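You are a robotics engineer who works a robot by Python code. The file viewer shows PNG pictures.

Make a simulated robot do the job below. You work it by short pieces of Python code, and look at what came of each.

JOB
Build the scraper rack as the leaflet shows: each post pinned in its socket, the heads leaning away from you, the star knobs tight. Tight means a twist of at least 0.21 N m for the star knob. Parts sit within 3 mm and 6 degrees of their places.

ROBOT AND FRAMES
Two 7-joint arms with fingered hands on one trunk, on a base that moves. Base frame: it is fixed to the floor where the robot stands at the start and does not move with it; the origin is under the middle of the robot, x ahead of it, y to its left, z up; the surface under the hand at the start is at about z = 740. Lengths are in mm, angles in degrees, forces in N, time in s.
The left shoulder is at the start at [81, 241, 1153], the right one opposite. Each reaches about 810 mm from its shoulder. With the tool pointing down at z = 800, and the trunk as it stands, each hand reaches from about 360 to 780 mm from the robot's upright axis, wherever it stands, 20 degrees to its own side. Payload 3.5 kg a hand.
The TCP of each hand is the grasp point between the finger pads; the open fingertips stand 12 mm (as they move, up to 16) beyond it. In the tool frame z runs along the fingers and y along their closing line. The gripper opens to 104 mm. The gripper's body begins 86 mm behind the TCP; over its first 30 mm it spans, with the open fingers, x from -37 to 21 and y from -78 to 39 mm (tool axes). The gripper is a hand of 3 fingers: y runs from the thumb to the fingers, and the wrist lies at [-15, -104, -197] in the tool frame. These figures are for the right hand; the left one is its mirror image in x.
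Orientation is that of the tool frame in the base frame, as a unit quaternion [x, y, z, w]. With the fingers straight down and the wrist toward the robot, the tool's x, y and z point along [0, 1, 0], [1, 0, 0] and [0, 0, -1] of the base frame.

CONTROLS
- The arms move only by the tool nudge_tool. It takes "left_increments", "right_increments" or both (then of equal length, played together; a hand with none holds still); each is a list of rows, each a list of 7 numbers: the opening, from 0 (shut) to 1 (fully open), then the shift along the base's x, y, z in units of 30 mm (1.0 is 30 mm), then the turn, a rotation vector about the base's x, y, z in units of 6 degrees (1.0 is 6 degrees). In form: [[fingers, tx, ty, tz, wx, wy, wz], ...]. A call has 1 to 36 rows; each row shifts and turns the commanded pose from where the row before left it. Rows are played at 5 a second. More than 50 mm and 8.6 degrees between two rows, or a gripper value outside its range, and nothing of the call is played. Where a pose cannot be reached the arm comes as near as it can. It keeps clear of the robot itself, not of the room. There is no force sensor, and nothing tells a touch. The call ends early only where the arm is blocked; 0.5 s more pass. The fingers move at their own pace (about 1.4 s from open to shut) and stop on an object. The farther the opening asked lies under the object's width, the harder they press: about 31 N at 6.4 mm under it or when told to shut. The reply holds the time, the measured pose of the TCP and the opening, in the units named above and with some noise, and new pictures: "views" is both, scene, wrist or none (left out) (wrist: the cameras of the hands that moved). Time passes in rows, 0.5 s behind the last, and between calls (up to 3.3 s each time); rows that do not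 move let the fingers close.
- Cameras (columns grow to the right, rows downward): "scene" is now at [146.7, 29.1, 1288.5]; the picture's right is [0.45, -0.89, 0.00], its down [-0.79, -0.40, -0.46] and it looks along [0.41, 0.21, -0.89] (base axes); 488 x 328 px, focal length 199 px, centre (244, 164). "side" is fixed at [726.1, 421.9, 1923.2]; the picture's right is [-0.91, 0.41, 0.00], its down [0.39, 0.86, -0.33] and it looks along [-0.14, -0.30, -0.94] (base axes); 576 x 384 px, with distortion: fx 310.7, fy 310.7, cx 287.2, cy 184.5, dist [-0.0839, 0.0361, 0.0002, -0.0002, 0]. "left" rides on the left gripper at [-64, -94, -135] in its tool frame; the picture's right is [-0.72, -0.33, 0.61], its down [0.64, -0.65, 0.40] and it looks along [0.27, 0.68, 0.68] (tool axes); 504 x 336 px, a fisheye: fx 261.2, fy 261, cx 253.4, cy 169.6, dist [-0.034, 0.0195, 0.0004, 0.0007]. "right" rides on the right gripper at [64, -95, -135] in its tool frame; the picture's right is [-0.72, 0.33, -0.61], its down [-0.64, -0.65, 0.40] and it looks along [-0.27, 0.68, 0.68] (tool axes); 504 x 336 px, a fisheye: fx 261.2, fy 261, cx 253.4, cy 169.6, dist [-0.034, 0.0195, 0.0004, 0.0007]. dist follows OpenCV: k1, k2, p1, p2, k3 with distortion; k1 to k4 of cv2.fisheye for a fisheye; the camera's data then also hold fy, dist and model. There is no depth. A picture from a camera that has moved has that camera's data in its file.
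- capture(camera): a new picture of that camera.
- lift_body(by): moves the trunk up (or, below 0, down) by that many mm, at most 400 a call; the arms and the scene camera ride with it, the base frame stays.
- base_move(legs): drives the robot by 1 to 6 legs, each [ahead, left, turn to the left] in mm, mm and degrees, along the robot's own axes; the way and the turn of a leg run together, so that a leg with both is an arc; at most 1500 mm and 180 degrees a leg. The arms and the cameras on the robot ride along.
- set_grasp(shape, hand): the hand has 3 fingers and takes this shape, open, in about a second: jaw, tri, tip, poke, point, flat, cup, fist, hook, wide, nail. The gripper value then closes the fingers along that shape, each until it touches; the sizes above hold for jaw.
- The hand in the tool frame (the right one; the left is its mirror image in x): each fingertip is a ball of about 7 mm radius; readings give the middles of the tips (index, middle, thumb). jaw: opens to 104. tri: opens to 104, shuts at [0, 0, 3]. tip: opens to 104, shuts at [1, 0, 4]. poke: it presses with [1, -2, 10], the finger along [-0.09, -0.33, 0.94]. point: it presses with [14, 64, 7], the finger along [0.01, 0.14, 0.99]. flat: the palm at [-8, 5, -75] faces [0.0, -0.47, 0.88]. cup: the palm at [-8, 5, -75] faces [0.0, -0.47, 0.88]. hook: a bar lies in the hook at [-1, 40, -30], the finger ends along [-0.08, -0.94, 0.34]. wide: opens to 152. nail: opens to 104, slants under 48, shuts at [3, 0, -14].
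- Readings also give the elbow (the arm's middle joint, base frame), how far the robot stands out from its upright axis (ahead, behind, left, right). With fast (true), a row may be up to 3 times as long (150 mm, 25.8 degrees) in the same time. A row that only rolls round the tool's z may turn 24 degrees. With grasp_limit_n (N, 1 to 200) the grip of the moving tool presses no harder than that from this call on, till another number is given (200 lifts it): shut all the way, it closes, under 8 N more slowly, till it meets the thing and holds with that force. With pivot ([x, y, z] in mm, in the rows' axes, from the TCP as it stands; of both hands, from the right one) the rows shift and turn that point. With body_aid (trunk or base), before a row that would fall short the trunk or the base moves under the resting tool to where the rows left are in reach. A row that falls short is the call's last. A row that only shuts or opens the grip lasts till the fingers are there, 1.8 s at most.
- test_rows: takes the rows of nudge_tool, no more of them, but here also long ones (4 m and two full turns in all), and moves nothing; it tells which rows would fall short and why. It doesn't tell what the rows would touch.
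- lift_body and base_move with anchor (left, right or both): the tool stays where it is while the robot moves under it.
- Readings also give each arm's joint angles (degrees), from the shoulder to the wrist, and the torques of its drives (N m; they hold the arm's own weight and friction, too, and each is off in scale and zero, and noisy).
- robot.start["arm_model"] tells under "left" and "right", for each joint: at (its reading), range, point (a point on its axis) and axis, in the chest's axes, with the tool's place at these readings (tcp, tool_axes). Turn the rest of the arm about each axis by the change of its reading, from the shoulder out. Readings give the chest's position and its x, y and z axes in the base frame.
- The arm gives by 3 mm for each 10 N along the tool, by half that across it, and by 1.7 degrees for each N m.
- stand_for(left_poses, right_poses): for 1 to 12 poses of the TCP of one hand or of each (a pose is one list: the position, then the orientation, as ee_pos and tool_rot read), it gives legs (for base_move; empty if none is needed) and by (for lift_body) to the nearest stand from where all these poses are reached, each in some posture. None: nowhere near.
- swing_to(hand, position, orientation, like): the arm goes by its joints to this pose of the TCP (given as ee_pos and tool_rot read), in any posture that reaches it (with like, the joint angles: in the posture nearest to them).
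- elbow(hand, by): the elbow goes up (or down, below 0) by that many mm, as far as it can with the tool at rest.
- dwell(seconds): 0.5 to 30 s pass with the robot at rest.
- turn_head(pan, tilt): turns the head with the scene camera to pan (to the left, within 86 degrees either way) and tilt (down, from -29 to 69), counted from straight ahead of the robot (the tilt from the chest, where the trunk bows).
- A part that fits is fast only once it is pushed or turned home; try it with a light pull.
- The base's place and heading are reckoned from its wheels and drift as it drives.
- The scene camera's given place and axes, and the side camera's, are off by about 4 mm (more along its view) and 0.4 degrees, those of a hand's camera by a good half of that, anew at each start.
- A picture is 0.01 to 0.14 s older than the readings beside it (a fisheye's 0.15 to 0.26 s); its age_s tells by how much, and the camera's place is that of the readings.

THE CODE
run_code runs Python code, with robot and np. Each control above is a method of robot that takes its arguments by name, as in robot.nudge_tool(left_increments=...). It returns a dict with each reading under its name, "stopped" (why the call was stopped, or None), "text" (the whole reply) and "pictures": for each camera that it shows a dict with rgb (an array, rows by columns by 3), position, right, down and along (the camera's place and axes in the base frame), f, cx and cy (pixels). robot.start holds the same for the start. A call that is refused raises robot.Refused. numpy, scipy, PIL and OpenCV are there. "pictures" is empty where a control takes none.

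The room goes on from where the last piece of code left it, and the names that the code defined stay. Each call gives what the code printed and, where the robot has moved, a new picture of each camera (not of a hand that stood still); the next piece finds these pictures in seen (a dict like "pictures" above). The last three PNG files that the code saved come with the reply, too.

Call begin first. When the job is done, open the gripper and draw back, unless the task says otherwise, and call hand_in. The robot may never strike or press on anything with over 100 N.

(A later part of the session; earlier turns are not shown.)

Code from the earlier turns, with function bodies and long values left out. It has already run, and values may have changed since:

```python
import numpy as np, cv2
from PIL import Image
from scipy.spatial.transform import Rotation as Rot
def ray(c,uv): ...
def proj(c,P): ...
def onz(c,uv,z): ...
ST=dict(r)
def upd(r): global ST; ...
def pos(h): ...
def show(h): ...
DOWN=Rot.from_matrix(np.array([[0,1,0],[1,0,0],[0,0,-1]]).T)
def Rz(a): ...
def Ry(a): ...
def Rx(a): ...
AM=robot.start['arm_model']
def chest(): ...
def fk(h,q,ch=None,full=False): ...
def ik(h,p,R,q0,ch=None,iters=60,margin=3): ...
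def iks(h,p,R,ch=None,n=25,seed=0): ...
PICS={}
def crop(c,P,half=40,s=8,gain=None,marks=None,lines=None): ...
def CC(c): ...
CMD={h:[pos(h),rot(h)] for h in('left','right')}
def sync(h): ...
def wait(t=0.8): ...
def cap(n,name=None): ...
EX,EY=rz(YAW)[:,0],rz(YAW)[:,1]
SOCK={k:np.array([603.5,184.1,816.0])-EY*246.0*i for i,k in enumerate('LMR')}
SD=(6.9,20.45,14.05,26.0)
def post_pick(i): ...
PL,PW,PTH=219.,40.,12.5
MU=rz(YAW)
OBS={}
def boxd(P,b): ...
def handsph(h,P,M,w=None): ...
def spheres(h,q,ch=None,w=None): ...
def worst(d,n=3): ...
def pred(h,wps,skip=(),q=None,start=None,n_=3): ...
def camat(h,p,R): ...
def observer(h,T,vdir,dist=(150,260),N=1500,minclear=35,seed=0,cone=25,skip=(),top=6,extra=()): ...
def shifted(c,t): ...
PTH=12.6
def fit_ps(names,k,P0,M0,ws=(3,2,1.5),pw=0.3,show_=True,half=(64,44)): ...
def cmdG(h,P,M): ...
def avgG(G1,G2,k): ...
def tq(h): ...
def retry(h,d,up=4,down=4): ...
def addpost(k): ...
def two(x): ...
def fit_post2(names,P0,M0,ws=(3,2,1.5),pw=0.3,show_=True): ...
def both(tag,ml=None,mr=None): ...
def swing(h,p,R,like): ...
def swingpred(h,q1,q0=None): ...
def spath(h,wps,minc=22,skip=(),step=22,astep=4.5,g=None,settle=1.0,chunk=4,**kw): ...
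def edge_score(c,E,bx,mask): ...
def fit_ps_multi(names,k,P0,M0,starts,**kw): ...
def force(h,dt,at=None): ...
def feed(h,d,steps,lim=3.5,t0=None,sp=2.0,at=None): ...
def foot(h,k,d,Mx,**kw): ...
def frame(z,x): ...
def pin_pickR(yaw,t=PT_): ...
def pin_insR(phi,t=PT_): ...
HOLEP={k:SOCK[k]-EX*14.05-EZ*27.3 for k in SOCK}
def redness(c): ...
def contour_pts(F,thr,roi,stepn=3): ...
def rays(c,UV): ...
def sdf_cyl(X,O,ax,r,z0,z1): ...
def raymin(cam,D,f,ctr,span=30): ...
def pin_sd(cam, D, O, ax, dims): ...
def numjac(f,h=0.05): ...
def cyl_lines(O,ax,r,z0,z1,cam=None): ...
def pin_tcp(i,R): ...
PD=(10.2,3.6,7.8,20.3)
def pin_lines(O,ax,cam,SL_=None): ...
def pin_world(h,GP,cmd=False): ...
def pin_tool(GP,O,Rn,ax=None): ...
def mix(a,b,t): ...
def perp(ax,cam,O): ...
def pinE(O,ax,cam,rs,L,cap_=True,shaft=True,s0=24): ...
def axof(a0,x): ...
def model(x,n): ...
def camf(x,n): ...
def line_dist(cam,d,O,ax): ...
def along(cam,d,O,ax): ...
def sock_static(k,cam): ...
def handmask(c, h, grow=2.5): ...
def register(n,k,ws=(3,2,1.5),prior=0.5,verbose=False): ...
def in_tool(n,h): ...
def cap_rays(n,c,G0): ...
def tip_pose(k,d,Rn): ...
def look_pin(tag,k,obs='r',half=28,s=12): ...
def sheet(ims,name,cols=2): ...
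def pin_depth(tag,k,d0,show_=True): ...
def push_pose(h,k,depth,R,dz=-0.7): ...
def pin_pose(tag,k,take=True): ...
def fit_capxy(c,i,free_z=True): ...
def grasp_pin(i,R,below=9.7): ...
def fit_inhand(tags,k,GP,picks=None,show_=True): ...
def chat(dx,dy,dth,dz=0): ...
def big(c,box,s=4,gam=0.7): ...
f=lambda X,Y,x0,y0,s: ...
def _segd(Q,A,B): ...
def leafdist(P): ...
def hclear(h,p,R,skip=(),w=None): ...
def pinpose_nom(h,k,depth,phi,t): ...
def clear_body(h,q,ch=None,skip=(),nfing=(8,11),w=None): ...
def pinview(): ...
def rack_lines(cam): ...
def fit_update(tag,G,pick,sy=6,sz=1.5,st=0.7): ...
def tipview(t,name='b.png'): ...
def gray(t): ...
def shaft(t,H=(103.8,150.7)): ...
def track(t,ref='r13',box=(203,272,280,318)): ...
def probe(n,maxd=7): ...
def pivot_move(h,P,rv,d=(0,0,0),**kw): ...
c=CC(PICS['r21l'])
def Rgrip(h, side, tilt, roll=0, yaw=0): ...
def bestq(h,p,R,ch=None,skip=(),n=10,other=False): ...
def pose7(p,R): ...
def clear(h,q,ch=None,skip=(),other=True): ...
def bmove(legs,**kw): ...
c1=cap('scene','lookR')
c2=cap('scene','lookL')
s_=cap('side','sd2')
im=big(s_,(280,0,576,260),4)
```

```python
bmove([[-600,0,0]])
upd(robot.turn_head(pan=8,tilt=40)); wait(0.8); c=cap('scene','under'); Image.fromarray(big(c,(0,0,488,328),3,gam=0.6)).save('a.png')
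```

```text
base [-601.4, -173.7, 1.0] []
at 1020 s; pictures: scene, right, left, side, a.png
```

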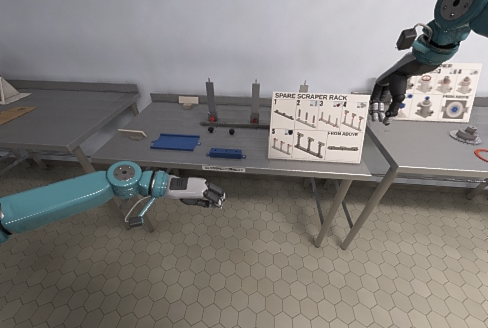

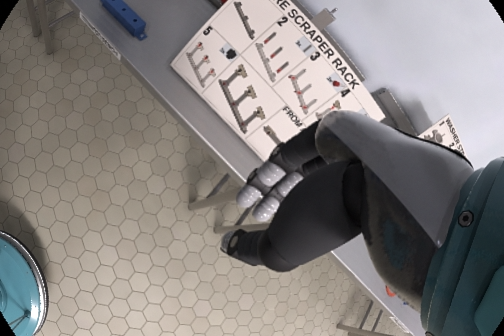

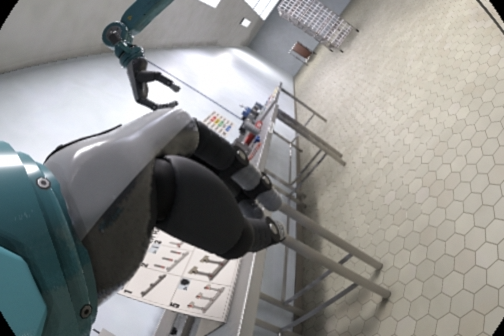

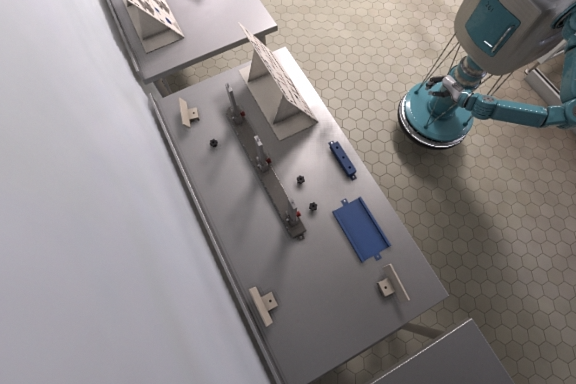

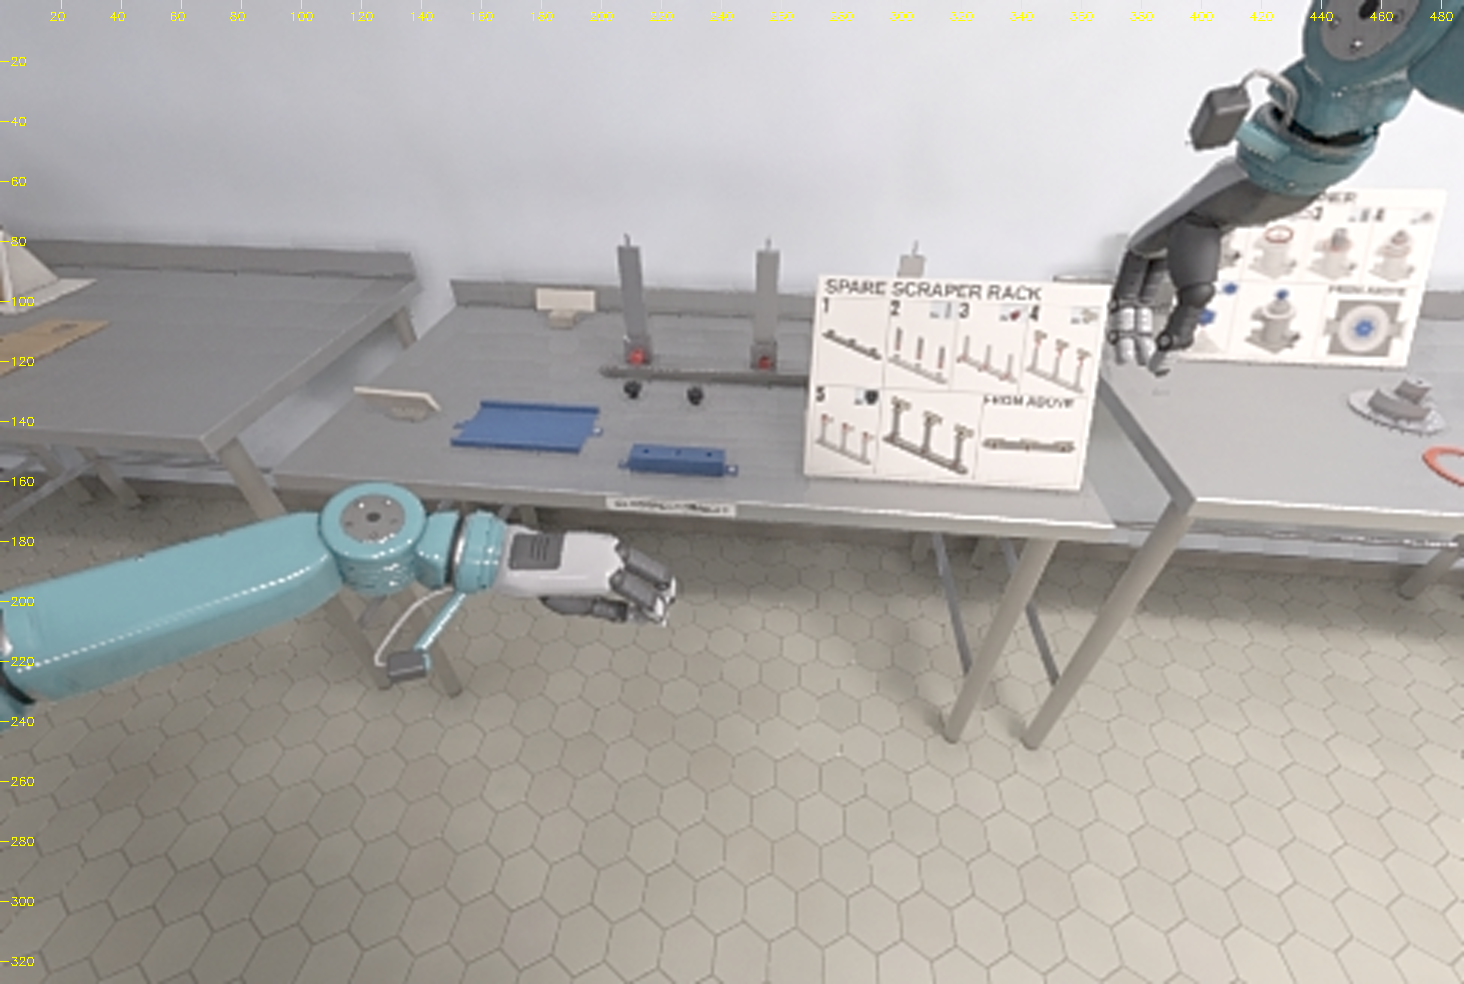

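```python
print('legs',onz(c,(317,246),0),onz(c,(151,230),0),onz(c,(344,248),0),'edge',onz(c,(371,175),740),onz(c,(91,157),740))
LIFT=[]
def rec_lift(z):
    ps=[];
    for i in range(3): wait(0.5); ps.append(np.r_[chest()[0]-[*ST['robot x, y, heading'][:2],0],np.degrees(np.arcsin(chest()[1][0,2])),ST['trunk travel left (down, up)']])
    m=np.mean(ps,0); LIFT.append((z,m)); print(z,m,pos('left'),pos('right'))
rec_lift(0)
for by,z in ((-100,-100),(-100,-200)):
    upd(robot.lift_body(by=by)); rec_lift(z)
c3=cap('side','low200'); cl=cap('left','low200l')
for by,z in ((300,100),(100,200),(-200,0)):
    upd(robot.lift_body(by=by)); rec_lift(z)
sync('left'); sync('right'); Image.fromarray(big(c3,(340,0,576,200),4)).save('a.png')
```

```text
legs [ 331.6 -553.2    0. ] [271.1 651.4   0. ] [ 345.2 -735.6    0. ] edge [ 270.4 -601.7  740. ] [199.5 681.9 740. ]
0 [  59.     3.4 1162.5    9.4 -257.   497. ] [-108.1  -34.   897.9] [  40.3 -418.  1109. ]
-100 [  96.7   -1.3 1062.8   15.6 -157.   597. ] [-108.   -34.2  798.9] [  40.8 -417.1 1009. ]
-200 [139.1  -1.5 965.5  23.1 -57.  697. ] [-107.6  -34.4  697.1] [  39.9 -417.   908.2]
100 [  30.2   -2.5 1262.5    4.9 -357.   397. ] [-108.3  -33.4  997.5] [  40.8 -416.9 1207.9]
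200 [  11.7   -3.6 1364.9    2.1 -457.   297. ] [-108.8  -33.4 1098.9] [  31.8 -416.3 1324.8]
0 [  57.7   -1.5 1163.1    9.4 -257.   497. ] [-107.4  -32.4  899.7] [  30.4 -417.3 1124.6]
at 1042 s; pictures: scene, right, side, a.png
```

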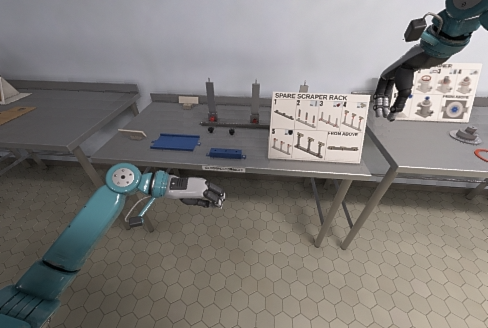

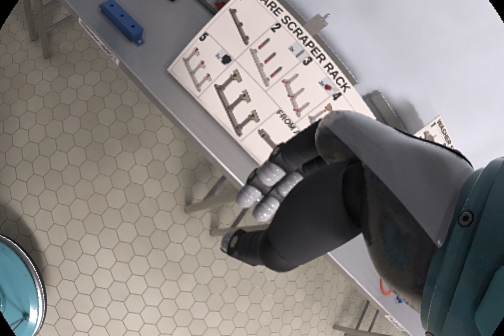

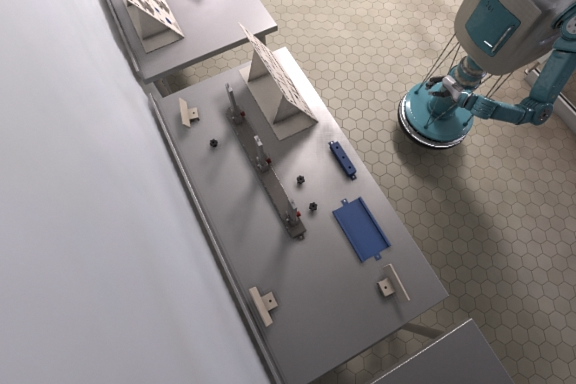

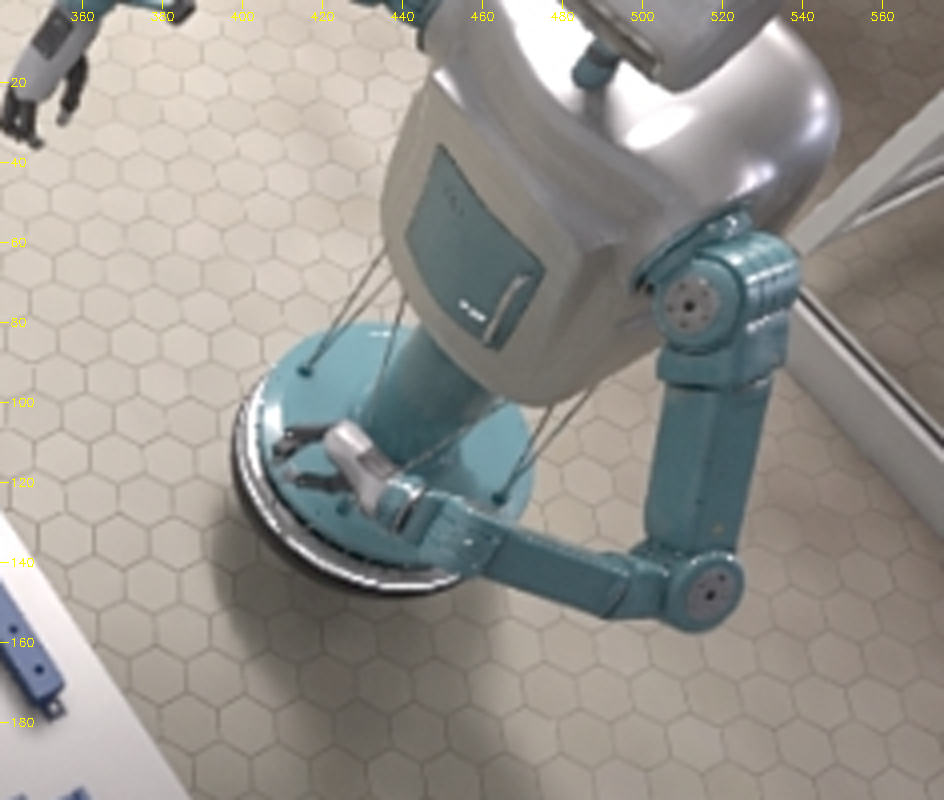

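```python
show('left'); show('right')
bx,by_,bh=ST['robot x, y, heading']
T=np.array([bx+130,by_,850.])
OBS['torso']=(np.array([bx+20,by_,1000.]),np.eye(3),(190,170,260))
def clear_nt(h,q): return clear(h,q,skip=('torso',))
rs=np.random.RandomState(0); c0=camat('left',[0,0,0],Rot.identity()); out=[]
for i in range(1500):
    v=Rot.from_rotvec(rs.randn(3)*8,degrees=True).apply([-0.1,-1,0]); v/=np.linalg.norm(v); d=rs.uniform(400,560); u=np.array([rs.uniform(340,420),rs.uniform(90,250)])
    R=Rot.from_rotvec(v*rs.uniform(0,2*np.pi))*Rot.align_vectors([v],[ray(c0,u)])[0]; p=T-v*d-R.apply(c0['position'])
    dR=(R*CMD['left'][1].inv()).magnitude()
    if dR>1.6: continue
    C,rr=handsph('left',p,R.as_matrix())
    if (boxd(C,OBS['torso'])-rr).min()<50: continue
    q,e=ik('left',p,R,ST['left_joint angles'],margin=10,iters=40)
    if e<1: out.append((np.degrees(dR)+np.abs(q-ST['left_joint angles']).mean(),p,R,q.round(),round(d),u.round(),v.round(2).tolist()))
out.sort(key=lambda a:a[0]); OBS.pop('torso')
for o in out[:6]: print(round(o[0]),o[1],o[3:],pred('left',[(o[1],o[2])]))
```

```text
left pos [-107.4  -32.4  899.7] w 4.8 x [0.955, 0.206, 0.215] y [0.064, -0.846, 0.529] z [0.291, -0.491, -0.821] 
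   q [29.1, 31.3, -13.5, 102.4, 92.9, -68.3, -67.7] tq [9.01, 3.57, 3.48, 3.27, 0.65, 0.56, 0.01] elb [-417.2, 223.2, 920.7] t 1042.3
right pos [  30.4 -417.3 1124.6] w 18.8 x [-0.133, 0.991, -0.008] y [0.964, 0.128, -0.233] z [-0.23, -0.039, -0.972] 
   q [115.1, 32.6, -81.1, 60.8, -96.0, 89.9, -158.9] tq [17.63, -0.58, 6.67, 0.1, -0.07, -0.51, -0.03] elb [-254.8, -547.8, 1236.2] t 1042.3
41 [-324.2  128.2  908.5] (array([-20.,  47.,  30., 114., 128., -90., -85.]), 469, array([366., 102.]), [-0.15, -0.96, -0.22]) ({'arm': 357, 'table': 385, 'pins': 425}, 0, [-18, 45, 30, 114, 127, -91, -84])
45 [-307.7  107.7  937.6] (array([-16.,  43.,  29., 114., 133., -87., -83.]), 452, array([413., 122.]), [-0.17, -0.96, -0.23]) ({'arm': 357, 'table': 385, 'pins': 425}, 0, [-15, 41, 30, 114, 132, -89, -81])
46 [-284.   123.6  947.5] (array([ -6.,  49.,  25., 111., 131., -93., -92.]), 488, array([373.,  94.]), [-0.25, -0.94, -0.25]) ({'arm': 357, 'table': 383, 'pins': 422}, 0, [-4, 47, 26, 111, 130, -95, -90])
46 [-323.9  110.2  937.5] (array([-18.,  45.,  30., 115., 134., -89., -80.]), 458, array([396., 134.]), [-0.16, -0.96, -0.25]) ({'arm': 357, 'table': 387, 'pins': 426}, 0, [-16, 43, 30, 115, 132, -91, -79])
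47 [-359.2  157.1  910.1] (array([-33.,  38.,  44., 114., 132., -90., -85.]), 475, array([391., 107.]), [-0.01, -0.98, -0.2]) ({'arm': 357, 'table': 383, 'pins': 423}, 0, [-31, 36, 44, 114, 131, -92, -84])
49 [-326.   126.6  892. ] (array([-17.,  48.,  24., 108., 130., -90., -79.]), 467, array([377., 121.]), [-0.16, -0.97, -0.19]) ({'arm': 357, 'table': 382, 'pins': 422}, 0, [-16, 46, 24, 108, 129, -92, -77])
at 1042 s; pictures: none, as the robot has not moved
```

```python
o=out[0]; spath('left',[(o[1]+[0,60,0],o[2])],g=0.3); wait(0.5); c=CC(cap('left','torso'))
bx,by_,bh=ST['robot x, y, heading']
im=big(c,(200,0,504,336),4,gam=0.7)
for x in range(0,301,50):
    P=np.array([[bx+x,by_,z] for z in range(500,1301,50)]); q=(proj(c,P)-[200,0]+.5)*4; cv2.polylines(im,[q.astype(np.int32)],False,(0,255,0),1); cv2.putText(im,str(x),tuple(q[2].astype(int)),0,0.5,(255,0,0),1)
for z in range(500,1301,100):
    P=np.array([[bx+x,by_,z] for x in range(0,301,50)]); q=(proj(c,P)-[200,0]+.5)*4; cv2.polylines(im,[q.astype(np.int32)],False,(0,255,0),1); cv2.putText(im,str(z),tuple(q[-1].astype(int)),0,0.5,(255,0,0),1)
Image.fromarray(im).save('a.png'); print(c['position']-[bx,by_,0])
```

```text
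left clear {'arm': 357, 'table': 415, 'pins': 455} q [-15.7, 46.7, 35.0, 102.4, 128.6, -101.9, -87.3]
[200.7 511.4 955. ]
at 1049 s; pictures: scene, left, side, a.png
```

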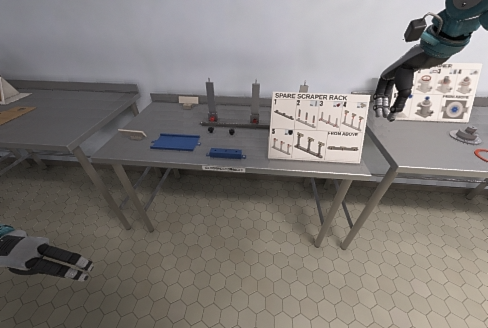

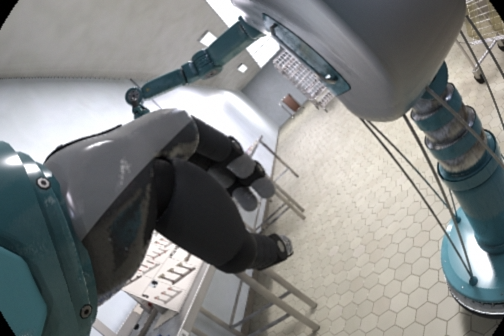

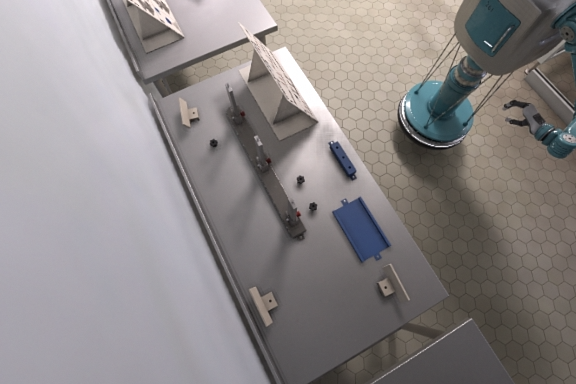

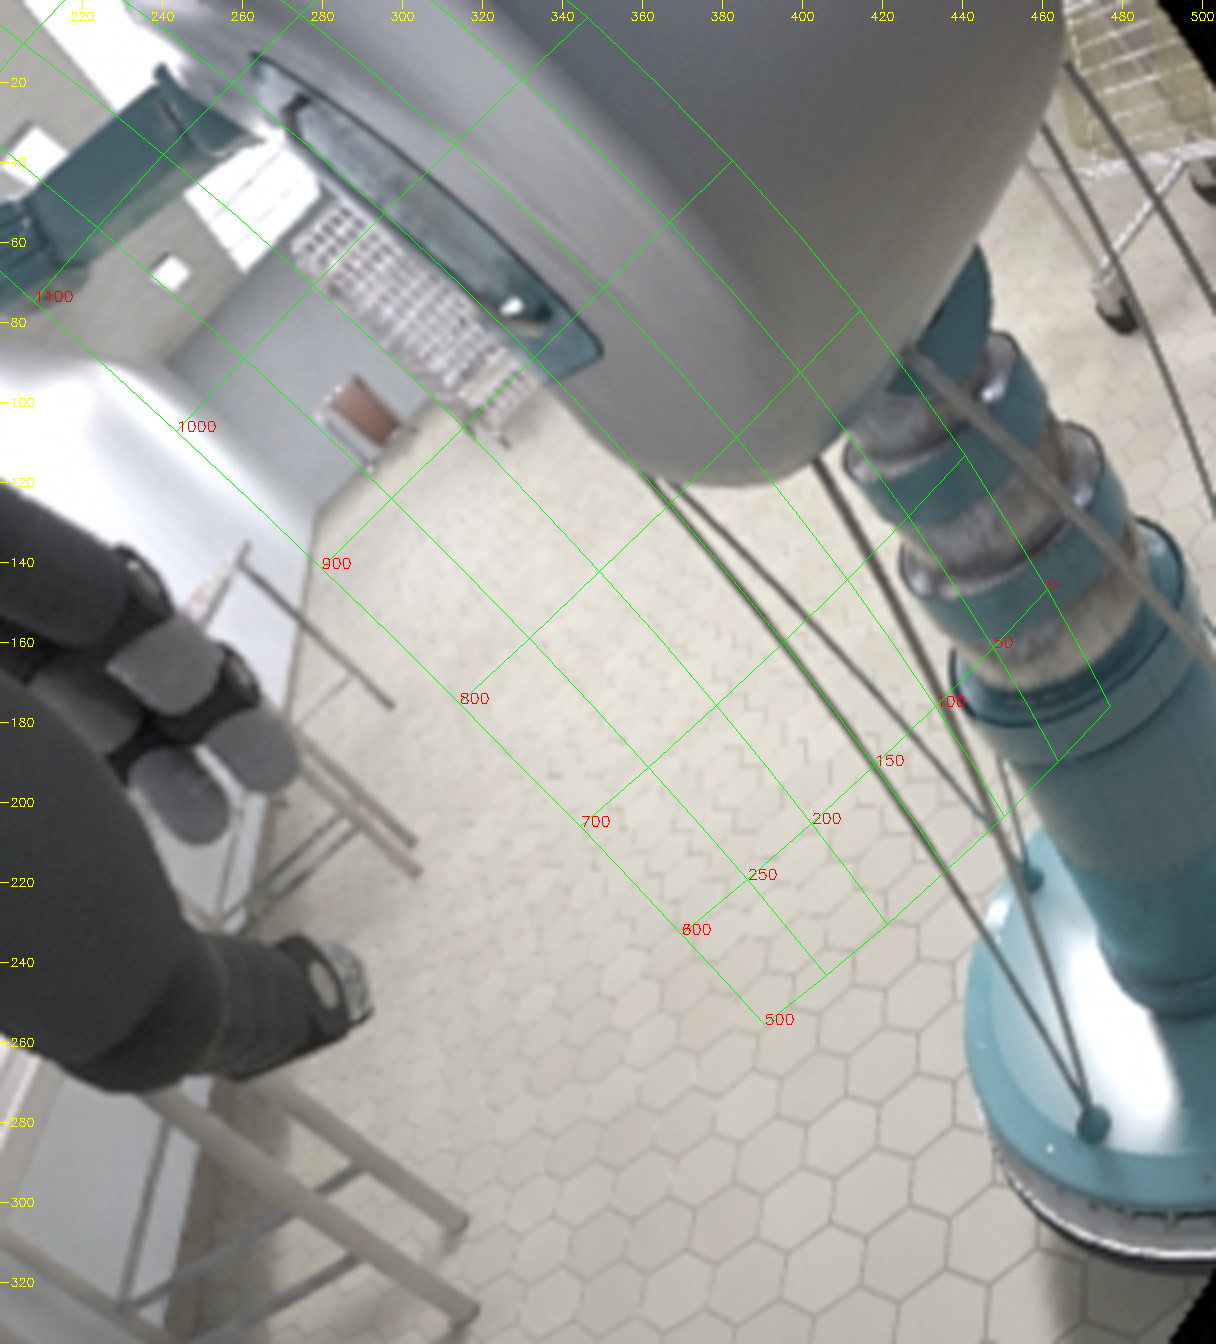

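```python
LZ=np.array([-200,-100,0,100,200.]); LX=np.array([139,96.5,60,30,11.7]); LP=np.array([23.1,15.6,9.6,4.9,2.1])
def chestat(x,y,th,lift=0):
    Rz_=Rz(th).as_matrix(); return np.array([x,y,0])+Rz_@[np.interp(lift,LZ,LX),0,1162+lift],Rz_@Ry(np.interp(lift,LZ,LP)).as_matrix()
P_,M_,pts,axs=fk('left',ST['left_joint angles'],None,True); print('upper',np.linalg.norm(pts[3]-pts[1]),'fore',np.linalg.norm(pts[5]-pts[3]),'sh',chest()[1].T@(pts[1]-chest()[0]))
def RP(yaw,a=0,t=28): return Rz(yaw)*Ry(t)*Rx(a)*DOWN
def bq(h,p,R,ch,skip=(),seeds=None):
    best=None
    lo,hi=np.array(AM[h]['range']).T
    for q0 in seeds or ([70,30,-80,60,60,-40,0],[100,30,-110,60,-80,60,-100],[60,20,0,60,0,-50,0],[80,30,-90,60,90,-60,90],[80,30,-90,60,-90,60,90]):
        q,e=ik(h,p,R,q0,ch,margin=5,iters=50)
        if e>1: continue
        cl=clear(h,q,ch,skip=skip,other=False); cl.pop('table'); m=np.minimum(q-lo,hi-q).min(); sc=min(min(cl.values()),60)+min(m,25)
        if best is None or sc>best[0]: best=(round(sc),q.round().astype(int).tolist(),worst(cl,2))
    return best
print('right head')
for x,y,th,lf in ((55,-380,45,0),(55,-400,60,0),(55,-400,60,-50),(55,-430,75,0),(55,-430,75,-50),(55,-350,45,-50)):
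    for a in (0,30):
        print(x,y,th,lf,a,bq('right',[835,-410,795],RP(0,a),chestat(x,y,th,lf),skip=('hR','back')))
print('far left')
for x,y,th,lf in ((25,380,-45,0),(25,400,-60,0),(25,400,-60,-50),(25,430,-75,0),(25,430,-75,-50),(10,400,-60,-100)):
    for a in (0,-30):
        print(x,y,th,lf,a,bq('left',[830,424,795],RP(4.5,a),chestat(x,y,th,lf),skip=('hFL','back')))
```

```text
upper 302.95926060171934 fore 279.8582352990639 sh [ 20.  240.5  -0. ]
right head
55 -380 45 0 0 (66, [82, 51, -90, 30, 93, -65, 24], {'leaf': 41, 'wall': 43})
55 -380 45 0 30 (58, [69, 64, -79, 40, 118, -52, 24], {'leaf': 33, 'wall': 49})
55 -400 60 0 0 (68, [60, 78, -70, 49, 91, -63, 31], {'wall': 43, 'leaf': 54})
55 -400 60 0 30 (71, [44, 86, -73, 51, 142, -42, 16], {'wall': 49, 'leaf': 63})
55 -400 60 -50 0 (63, [111, 86, -121, 60, -84, 64, -146], {'leaf': 38, 'wall': 43})
55 -400 60 -50 30 (68, [54, 96, -78, 61, 139, -44, 21], {'leaf': 43, 'wall': 49})
55 -430 75 0 0 (68, [51, 95, -89, 52, 123, -48, 24], {'wall': 43, 'leaf': 91})
55 -430 75 0 30 (66, [-30, 98, -54, 50, 43, 46, 155], {'wall': 49, 'leaf': 93})
55 -430 75 -50 0 (68, [56, 103, -86, 60, 118, -53, 26], {'wall': 43, 'leaf': 58})
55 -430 75 -50 30 (71, [-17, 106, -74, 58, 54, 52, 150], {'wall': 49, 'leaf': 63})
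55 -350 45 -50 0 (54, [103, 65, -114, 51, -79, 64, -150], {'leaf': 32, 'wall': 43})
55 -350 45 -50 30 (37, [94, 76, -108, 54, -53, 50, -156], {'leaf': 21, 'wall': 49})
far left
25 380 -45 0 0 None
25 380 -45 0 -30 (20, [67, 55, -59, 21, 104, -59, 18], {'wall': 1, 'hNL': 218})
25 400 -60 0 0 (22, [64, 71, -68, 32, 91, -65, 24], {'wall': -3, 'postL': 227})
25 400 -60 0 -30 (25, [34, 49, 55, 40, 28, -82, 12], {'wall': 0, 'hNL': 154})
25 400 -60 -50 0 (22, [66, 81, -66, 47, 90, -70, 30], {'wall': -3, 'hNL': 218})
25 400 -60 -50 -30 (25, [54, 92, -76, 52, 140, -47, 21], {'wall': 1, 'hNL': 230})
25 430 -75 0 0 (22, [51, 88, -91, 36, 130, -54, 18], {'wall': -3, 'postL': 218})
25 430 -75 0 -30 (26, [9, 54, 83, 38, 31, -83, 9], {'wall': 1, 'hNL': 159})
25 430 -75 -50 0 (22, [57, 98, -87, 47, 123, -57, 22], {'wall': -3, 'postL': 225})
25 430 -75 -50 -30 (23, [106, 110, -124, 48, 136, -52, 17], {'wall': 0, 'hNL': 223})
10 400 -60 -100 0 (22, [73, 84, -60, 47, 85, -78, 28], {'wall': -3, 'hNL': 174})
10 400 -60 -100 -30 (26, [60, 96, -72, 52, 135, -54, 23], {'wall': 1, 'hNL': 187})
at 1049 s; pictures: none, as the robot has not moved
```

```python
print(OBS['wall'],OBS['back'])
c=cap('scene','under2'); s_=cap('side','sd3')
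im=big(c,(130,60,488,230),4,gam=0.5)
for x,col in ((0,(0,255,0)),(50,(255,0,0)),(100,(0,0,255))):
    P=np.array([[900,0,0]]+EX*x+EY*y for y in np.linspace(-1500,900,20)) if False else np.array([np.array([900,0,0])+EX*x+EY*y for y in np.linspace(-1500,900,20)]); q=(proj(c,P)-[130,60]+.5)*4; cv2.polylines(im,[q.astype(np.int32)],False,col,1)
Image.fromarray(im).save('a.png'); Image.fromarray(big(s_,(90,0,330,384),3,gam=0.8)).save('b.png')
```

```text
(array([1030.,    0., 1000.]), array([[ 1. , -0.1,  0. ],
       [ 0.1,  1. ,  0. ],
       [ 0. ,  0. ,  1. ]]), (100, 2000, 1000)) (array([895.,   0., 770.]), array([[ 1. , -0.1,  0. ],
       [ 0.1,  1. ,  0. ],
       [ 0. ,  0. ,  1. ]]), (8, 640, 35))
at 1049 s; pictures: a.png, b.png
```

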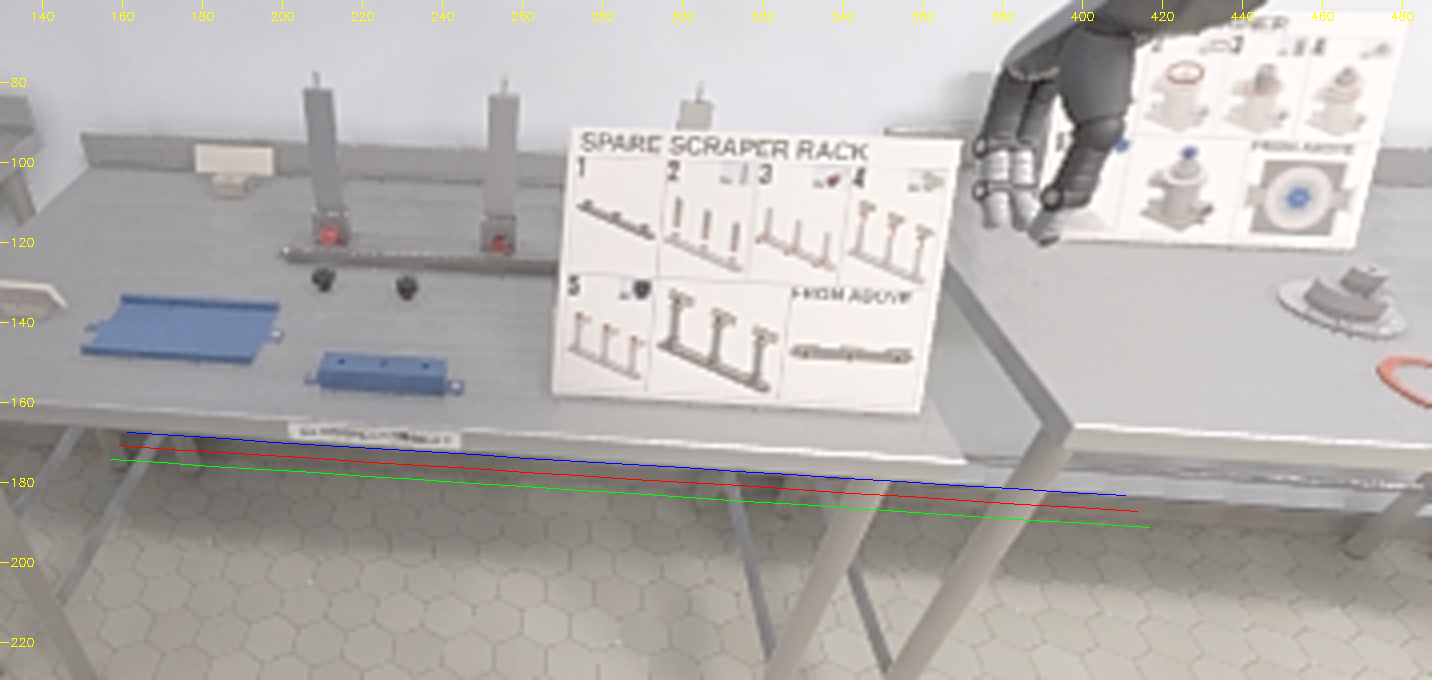

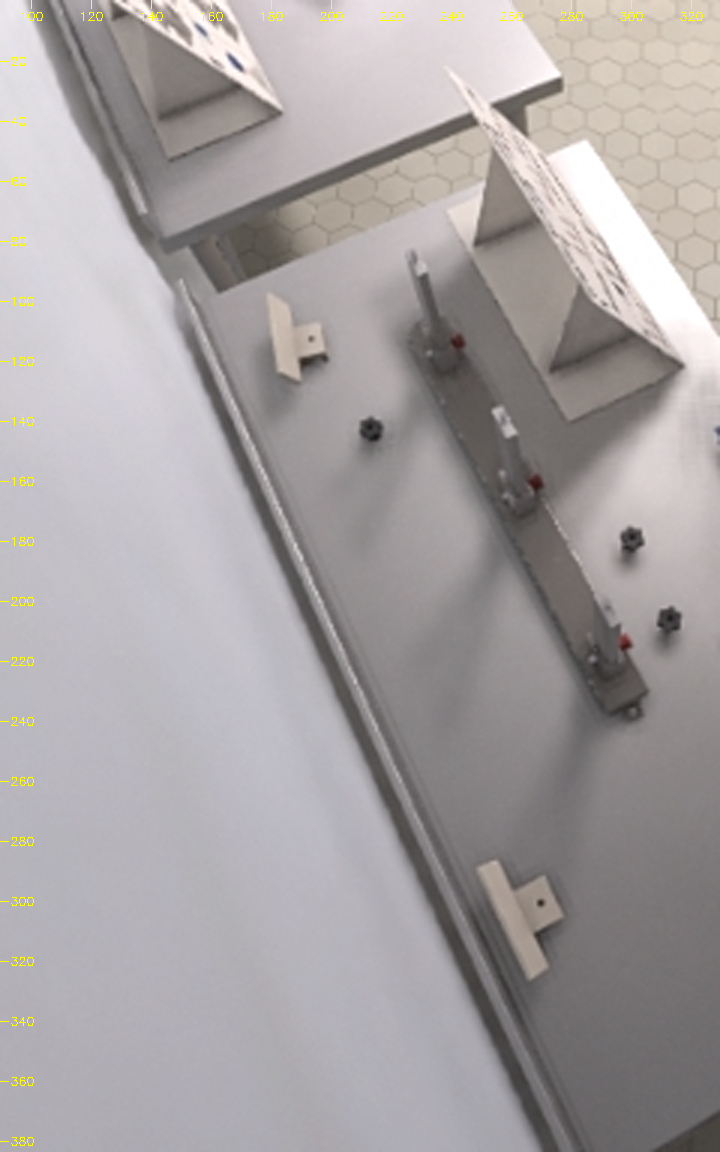

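```python
OBS['nbL']=(np.array([520,1400,700.]),MU,(370,610,110)); OBS['nbR']=(np.array([600,-1350,700.]),MU,(350,610,110)); OBS['nbleaf']=(np.array([760,-1050,950.]),MU,(130,230,150))
bx,by_,bh=ST['robot x, y, heading']
R=Rz(-20)*DOWN; p=np.array([bx+400,by_+230,1010.]); print(pred('left',[(CMD['left'][0]+[80,0,60],CMD['left'][1]),(p,R)]))
spath('left',[(CMD['left'][0]+[80,0,60],CMD['left'][1]),(p,R)],g=0.3)
pr=np.array([bx+430,by_-260,1100.]); Rr=Rz(10)*DOWN; print(pred('right',[(pr,Rr)])); spath('right',[(pr,Rr)])
for x,y in ((-600,330),(-400,330),(-200,330),(-40,330)):
    ch=chestat(x,y,0); print(x,worst(clear('left',ST['left_joint angles'],ch)),worst(clear('right',ST['right_joint angles'],ch)))
```

```text
({'arm': 357, 'table': 474, 'pins': 499}, 5, [-20, 115, 34, 141, 76, -50, 56])
left clear {'arm': 357, 'table': 478, 'pins': 503} q [-16.5, 115.1, 31.3, 143.1, 74.1, -49.4, 57.5]
({'arm': 357, 'table': 419, 'leaf': 441}, 0, [115, 72, -74, 132, -95, 86, -128])
right clear {'arm': 357, 'table': 441, 'leaf': 480} q [113.4, 72.2, -73.9, 132.4, -96.0, 85.7, -128.2]
-600 {'arm': 357, 'nbL': 448, 'table': 470} {'arm': 357, 'table': 509, 'pins': 525}
-400 {'nbL': 316, 'table': 320, 'arm': 357} {'arm': 357, 'pins': 380, 'table': 384}
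-200 {'hNL': 210, 'table': 246, 'cradle': 262} {'pins': 301, 'leaf': 305, 'table': 336}
-40 {'hNL': 175, 'table': 246, 'cradle': 249} {'postL': 209, 'postM': 225, 'leaf': 226}
at 1062 s; pictures: scene, right, left, side
```

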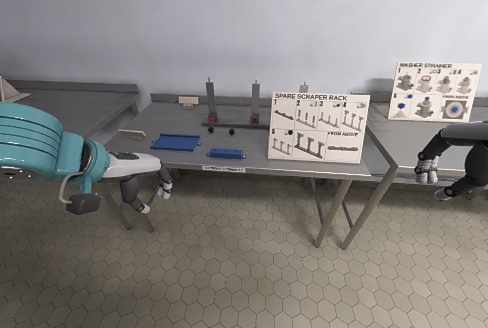

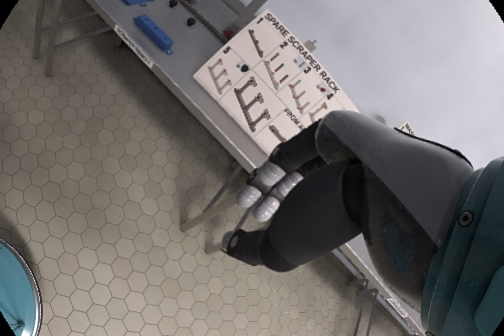

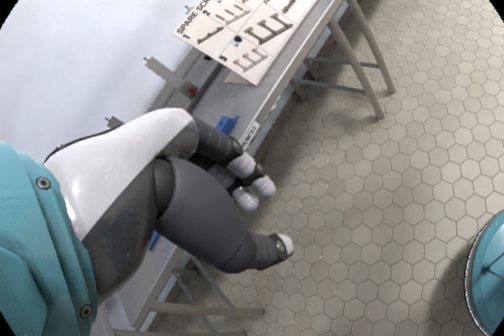

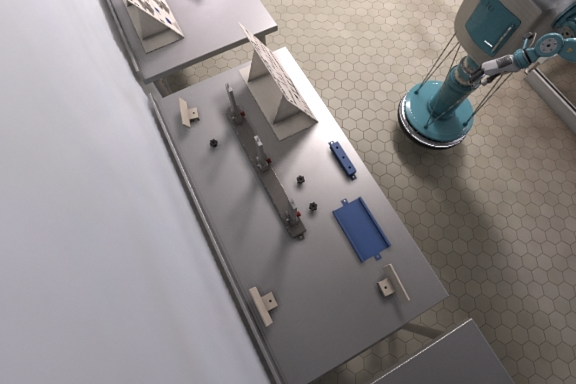

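```python
def base_now(n=3):
    v=[]
    for i in range(n): wait(0.5); v.append(ST['robot x, y, heading'])
    return np.mean(v,0)
def legs_to(b,x,y,th=None):
    d=Rz(-b[2]).apply([x-b[0],y-b[1],0]); L=[[float(d[0]),float(d[1]),0.]]
    if th is not None and abs(th-b[2])>1.5: L.append([0.,0.,float(th-b[2])])
    return L
b=base_now(); print(b)
bmove([[0,470,0],[530,0,0]]); upd(robot.turn_head(pan=10,tilt=50)); wait(0.6); print(base_now()); show('left'); show('right')
cap('scene','B_s'); both('B0')
```

```text
[-600.7 -168.3    0.9]
base [-88.5, 298.2, -1.4] []
[-88.5 298.2  -1.4]
left pos [ 318.9  514.5 1009.4] w 29.3 x [0.387, 0.922, 0.003] y [0.922, -0.387, 0.002] z [0.003, 0.002, -1.0] 
   q [-17.3, 115.4, 31.3, 143.0, 73.3, -49.0, 58.1] tq [6.55, 5.73, 4.29, -2.22, -0.26, 0.45, -0.01] elb [86.1, 798.3, 1275.9] t 1073.2
right pos [ 333.6   24.6 1099.2] w 18.8 x [-0.137, 0.991, -0.002] y [0.991, 0.137, 0.001] z [0.002, -0.001, -1.0] 
   q [113.4, 72.1, -73.9, 132.4, -96.0, 85.7, -128.1] tq [9.2, -0.98, 6.74, -1.53, -0.35, -0.52, 0.0] elb [91.7, -228.2, 1198.0] t 1073.2
at 1073 s; pictures: scene, right, left, side
```

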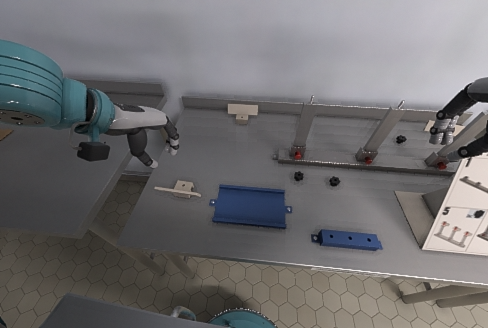

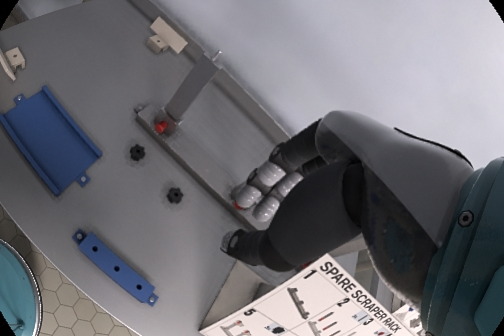

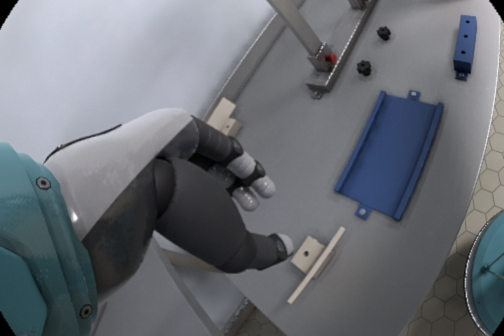

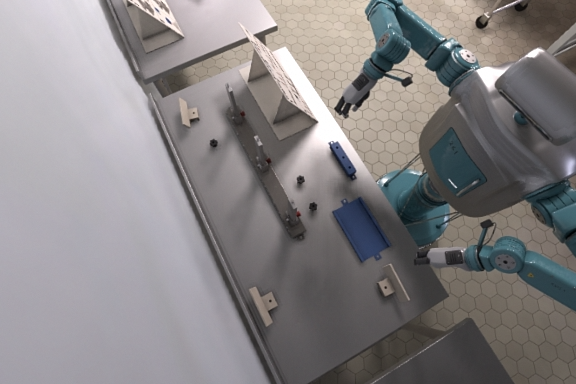

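```python
def rack_lines():
    L=[]
    for k in 'LMR':
        C=SOCK[k]
        for hw,hd,z0,z1 in ((SD[3],SD[2],767,816),(PW/2,PTH/2,816,987)):
            cs=[C*[1,1,0]+EY*a*hw+EX*b*hd for a,b in ((1,1),(1,-1),(-1,-1),(-1,1))]
            L.append([c+[0,0,z1] for c in cs+cs[:1]]); L+=[[c+[0,0,z0],c+[0,0,z1]] for c in cs]
        L+=cyl_lines(HOLEP[k]-EX*PD[3],EX,PD[0],0,0)[:1]
    return L
def rack_check(tags,k='L',name='a.png',half=54,s=8):
    L=rack_lines(); ims=[]
    for t in tags:
        c=CC(PICS[t]); ims.append(crop(c,SOCK[k]+[0,0,50],half=half,s=s,lines=[l for l in L if np.linalg.norm(np.mean(l,0)[:2]-SOCK[k][:2])<100]))
    sheet(ims,name,len(tags))
rack_check(['B0l','B0r'])
```

```text
crop origin 251 -21 s 8
crop origin 129 47 s 8
at 1073 s; pictures: a.png
```

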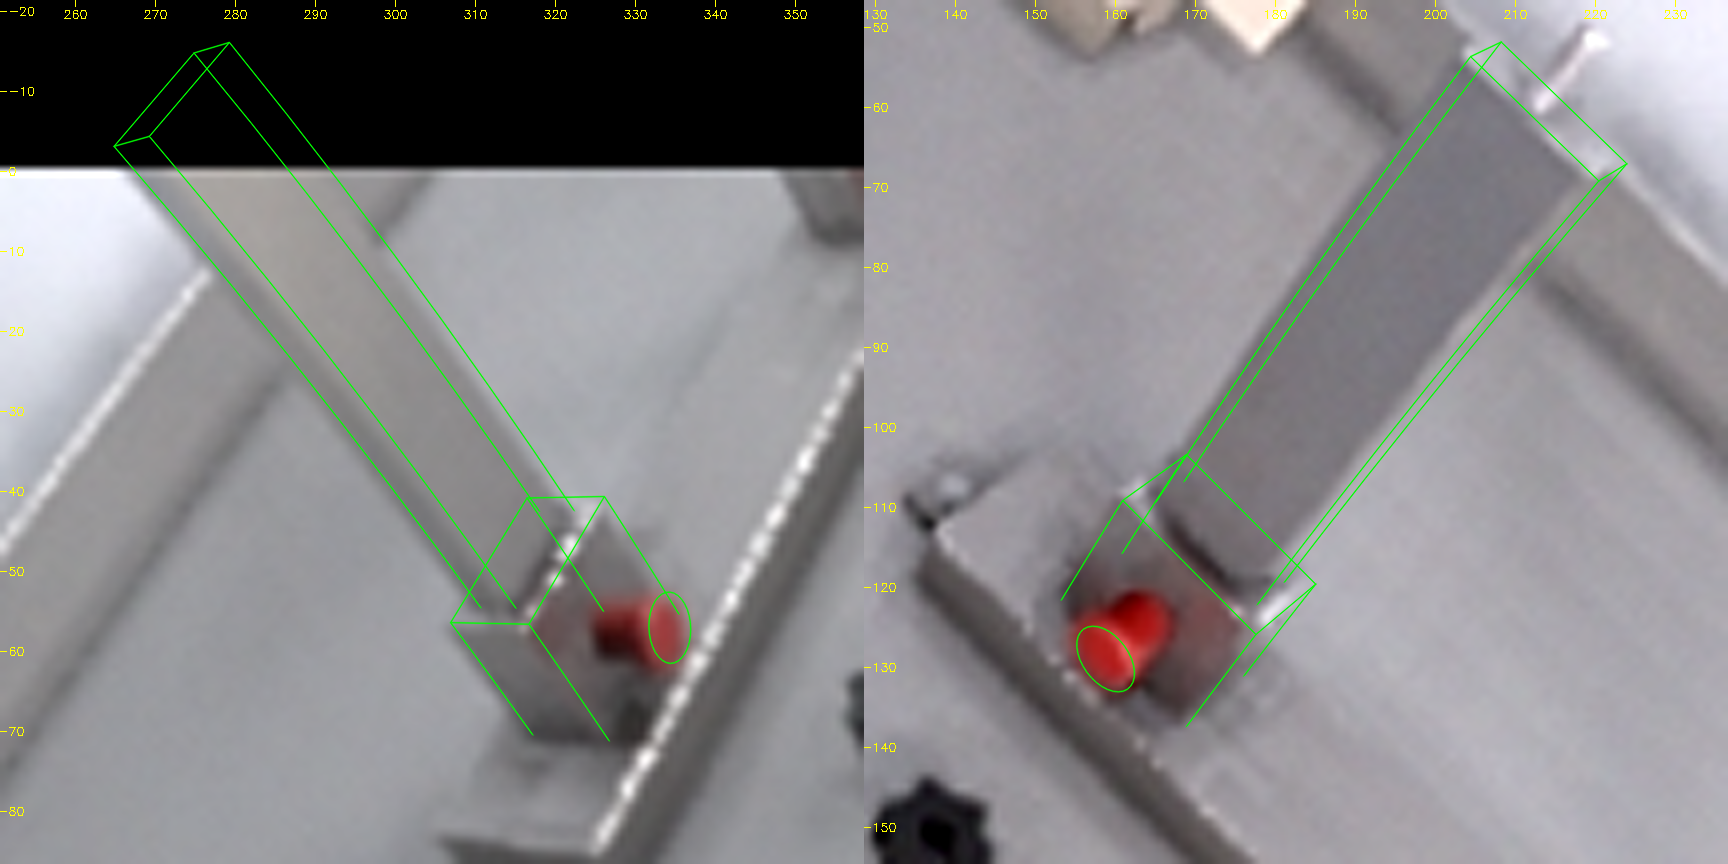

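```python
TH=np.array([385,554,770.]); VP={}
for nm,v in (('sideL',[0.0,-0.95,-0.3]),('top',[0.15,0.1,-1]),('front',[-0.7,-0.3,-0.6]),('sideR',[0.1,0.9,-0.4])):
    print(nm); VP[nm]=observer('left',TH,v,dist=(150,240),N=1500,minclear=30,cone=14,top=3)
```

```text
sideL
54 [383.8 526.1 888.3] {'d': 159, 'ang': 10, 'uv': array([387.,  72.]), 'cl': {'hNL': 46, 'nbL': 56, 'table': 69}, 'q': array([ 19.,  59., -29.,  89., -30.,  67., -26.]), 'z': [0.7, -0.72, 0.06]}
63 [397.1 558.3 884.6] {'d': 185, 'ang': 4, 'uv': array([432., 202.]), 'cl': {'nbL': 32, 'hNL': 52, 'table': 65}, 'q': array([  40.,   40.,  -18.,   54.,  134., -107., -148.]), 'z': [0.35, -0.87, -0.35]}
71 [367.1 557.2 883.1] {'d': 207, 'ang': 13, 'uv': array([415., 242.]), 'cl': {'nbL': 51, 'hNL': 53, 'table': 104}, 'q': array([  55.,   50.,  -51.,   59.,  140., -107., -154.]), 'z': [0.13, -0.83, -0.54]}
top
37 [301.4 664.1 839.6] {'d': 194, 'ang': 3, 'uv': array([434.,  75.]), 'cl': {'hNL': 53, 'table': 75, 'nbL': 78}, 'q': array([-51., 135.,  25., 114.,  82., -70.,  99.]), 'z': [-0.55, 0.07, -0.83]}
39 [253.8 531.1 844.6] {'d': 213, 'ang': 4, 'uv': array([430., 100.]), 'cl': {'table': 78, 'hNL': 88, 'cradle': 113}, 'q': array([-55., 135.,  35., 122., 106., -65., 163.]), 'z': [-0.17, -0.49, -0.85]}
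41 [396.6 677.2 827.3] {'d': 174, 'ang': 6, 'uv': array([432.,  97.]), 'cl': {'hNL': 38, 'table': 65, 'nbL': 83}, 'q': array([-55., 138.,  25., 109.,  56., -58.,  78.]), 'z': [-0.28, 0.44, -0.86]}
front
sideR
at 1073 s; pictures: none, as the robot has not moved
```

```python
pA,RA=np.array([430,500,900.]),Rz(-20)*DOWN
print(proj(camat('left',pA,RA),TH),pred('left',[(pA,RA)]))
p1,R1=VP['sideL'][0]
print(pred('left',[(pA,RA),(p1+[40,0,40],R1),(p1,R1)]))
p2,R2=VP['sideL'][1]
print(pred('left',[(pA,RA),(p2+[40,0,40],R2),(p2,R2)]))
```

```text
[[331.8 311.9]] ({'hNL': 74, 'cradle': 131, 'table': 142}, 0, [-50, 133, 38, 118, 51, -34, 74])
({'hNL': 47, 'nbL': 64, 'table': 103}, 38, [-63, 128, 10, 93, -134, -69, 97])
({'nbL': 71, 'hNL': 74, 'cradle': 131}, 78, [-63, 143, -4, 71, 53, 96, -29])
at 1073 s; pictures: none, as the robot has not moved
```

```python
pu=p1+[0,0,110]; q,e=ik('left',pu,R1,[19,59,-29,89,-30,67,-26]); print(q,e,swingpred('left',q))
q2,e=ik('left',p2+[0,0,110],R2,[40,40,-18,54,134,-107,-148]); print(q2,e,swingpred('left',q2))
S=iks('left',p1,R1,n=30)
for m,q_,el in S[:8]: print(round(m),q_.round(),el.round(),worst(clear('left',q_),2),swingpred('left',ik('left',pu,R1,q_)[0]))
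```

```text
[ 20.4  70.1 -22.1 103.3 -23.1  60.6 -14.9] 0.013006489913658647 {'hNL': 125, 'nbL': 134, 'table': 179}
[  39.9   46.6  -13.2   72.5  141.7  -99.5 -130.4] 0.033957583291334435 {'nbL': 116, 'hNL': 133, 'table': 175}
53 [ 59.  70. -88.  89.   2.  62. -50.] [ 102.  806. 1079.] {'hNL': 46, 'nbL': 56} {'hNL': 125, 'nbL': 134, 'table': 179}
53 [ 61.  70. -89.  89.   3.  62. -50.] [ 104.  806. 1080.] {'hNL': 46, 'nbL': 56} {'hNL': 125, 'nbL': 134, 'table': 179}
49 [ 22.  61. -34.  89. -26.  66. -29.] [  59.  789. 1009.] {'hNL': 46, 'nbL': 56} {'hNL': 125, 'nbL': 134, 'table': 179}
49 [ 21.  60. -32.  89. -27.  66. -28.] [  58.  787. 1007.] {'hNL': 46, 'nbL': 56} {'hNL': 125, 'nbL': 134, 'table': 179}
46 [  70.   70. -101.   89.    8.   62.  -54.] [ 113.  805. 1092.] {'hNL': 46, 'nbL': 56} {'hNL': 125, 'nbL': 134, 'table': 179}
31 [ 12.  36.   3.  89. -58.  84.  -8.] [ 38. 713. 921.] {'hNL': 46, 'nbL': 56} {'nbL': 120, 'hNL': 125, 'table': 179}
27 [ 12.  32.   7.  89. -63.  88.  -6.] [ 40. 697. 910.] {'hNL': 46, 'nbL': 56} {'nbL': 113, 'hNL': 125, 'table': 179}
15 [ 17.  56. -23.  89. 146. -69. 157.] [ 50. 776. 987.] {'hNL': 46, 'nbL': 56} {'hNL': 125, 'nbL': 134, 'table': 180}
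at 1073 s; pictures: none, as the robot has not moved
```

```python
q,e=ik('left',pu,R1,[59,70,-88,89,2,62,-50]); swing('left',pu,R1,q); wait(0.5); cap('left','h1')
spath('left',[(p1,R1)],minc=25); wait(0.5); cap('left','h2')
sheet([crop(CC(PICS[t]),TH,half=70,s=6) for t in ('h1','h2')],'a.png')
```

```text
swing err (array([-1.1, -0. , -0.6]), array([-0.1,  0. , -0.1]))
left pos [382.7 526.1 997.7] w 29.3 x [-0.184, -0.092, 0.979] y [-0.696, -0.691, -0.196] z [0.694, -0.717, 0.063] 
   q [61.9, 79.8, -74.9, 102.8, -3.3, 57.5, -32.0] tq [7.45, 5.5, 5.64, 0.44, 0.74, 0.42, -0.07] elb [70.2, 828.9, 1119.2] t 1078.1
left clear {'hNL': 45, 'nbL': 55, 'table': 69} q [57.1, 69.8, -84.3, 88.7, 0.5, 61.7, -48.2]
crop origin 382 -94 s 6
crop origin 317 2 s 6
at 1082 s; pictures: scene, left, side, a.png
```

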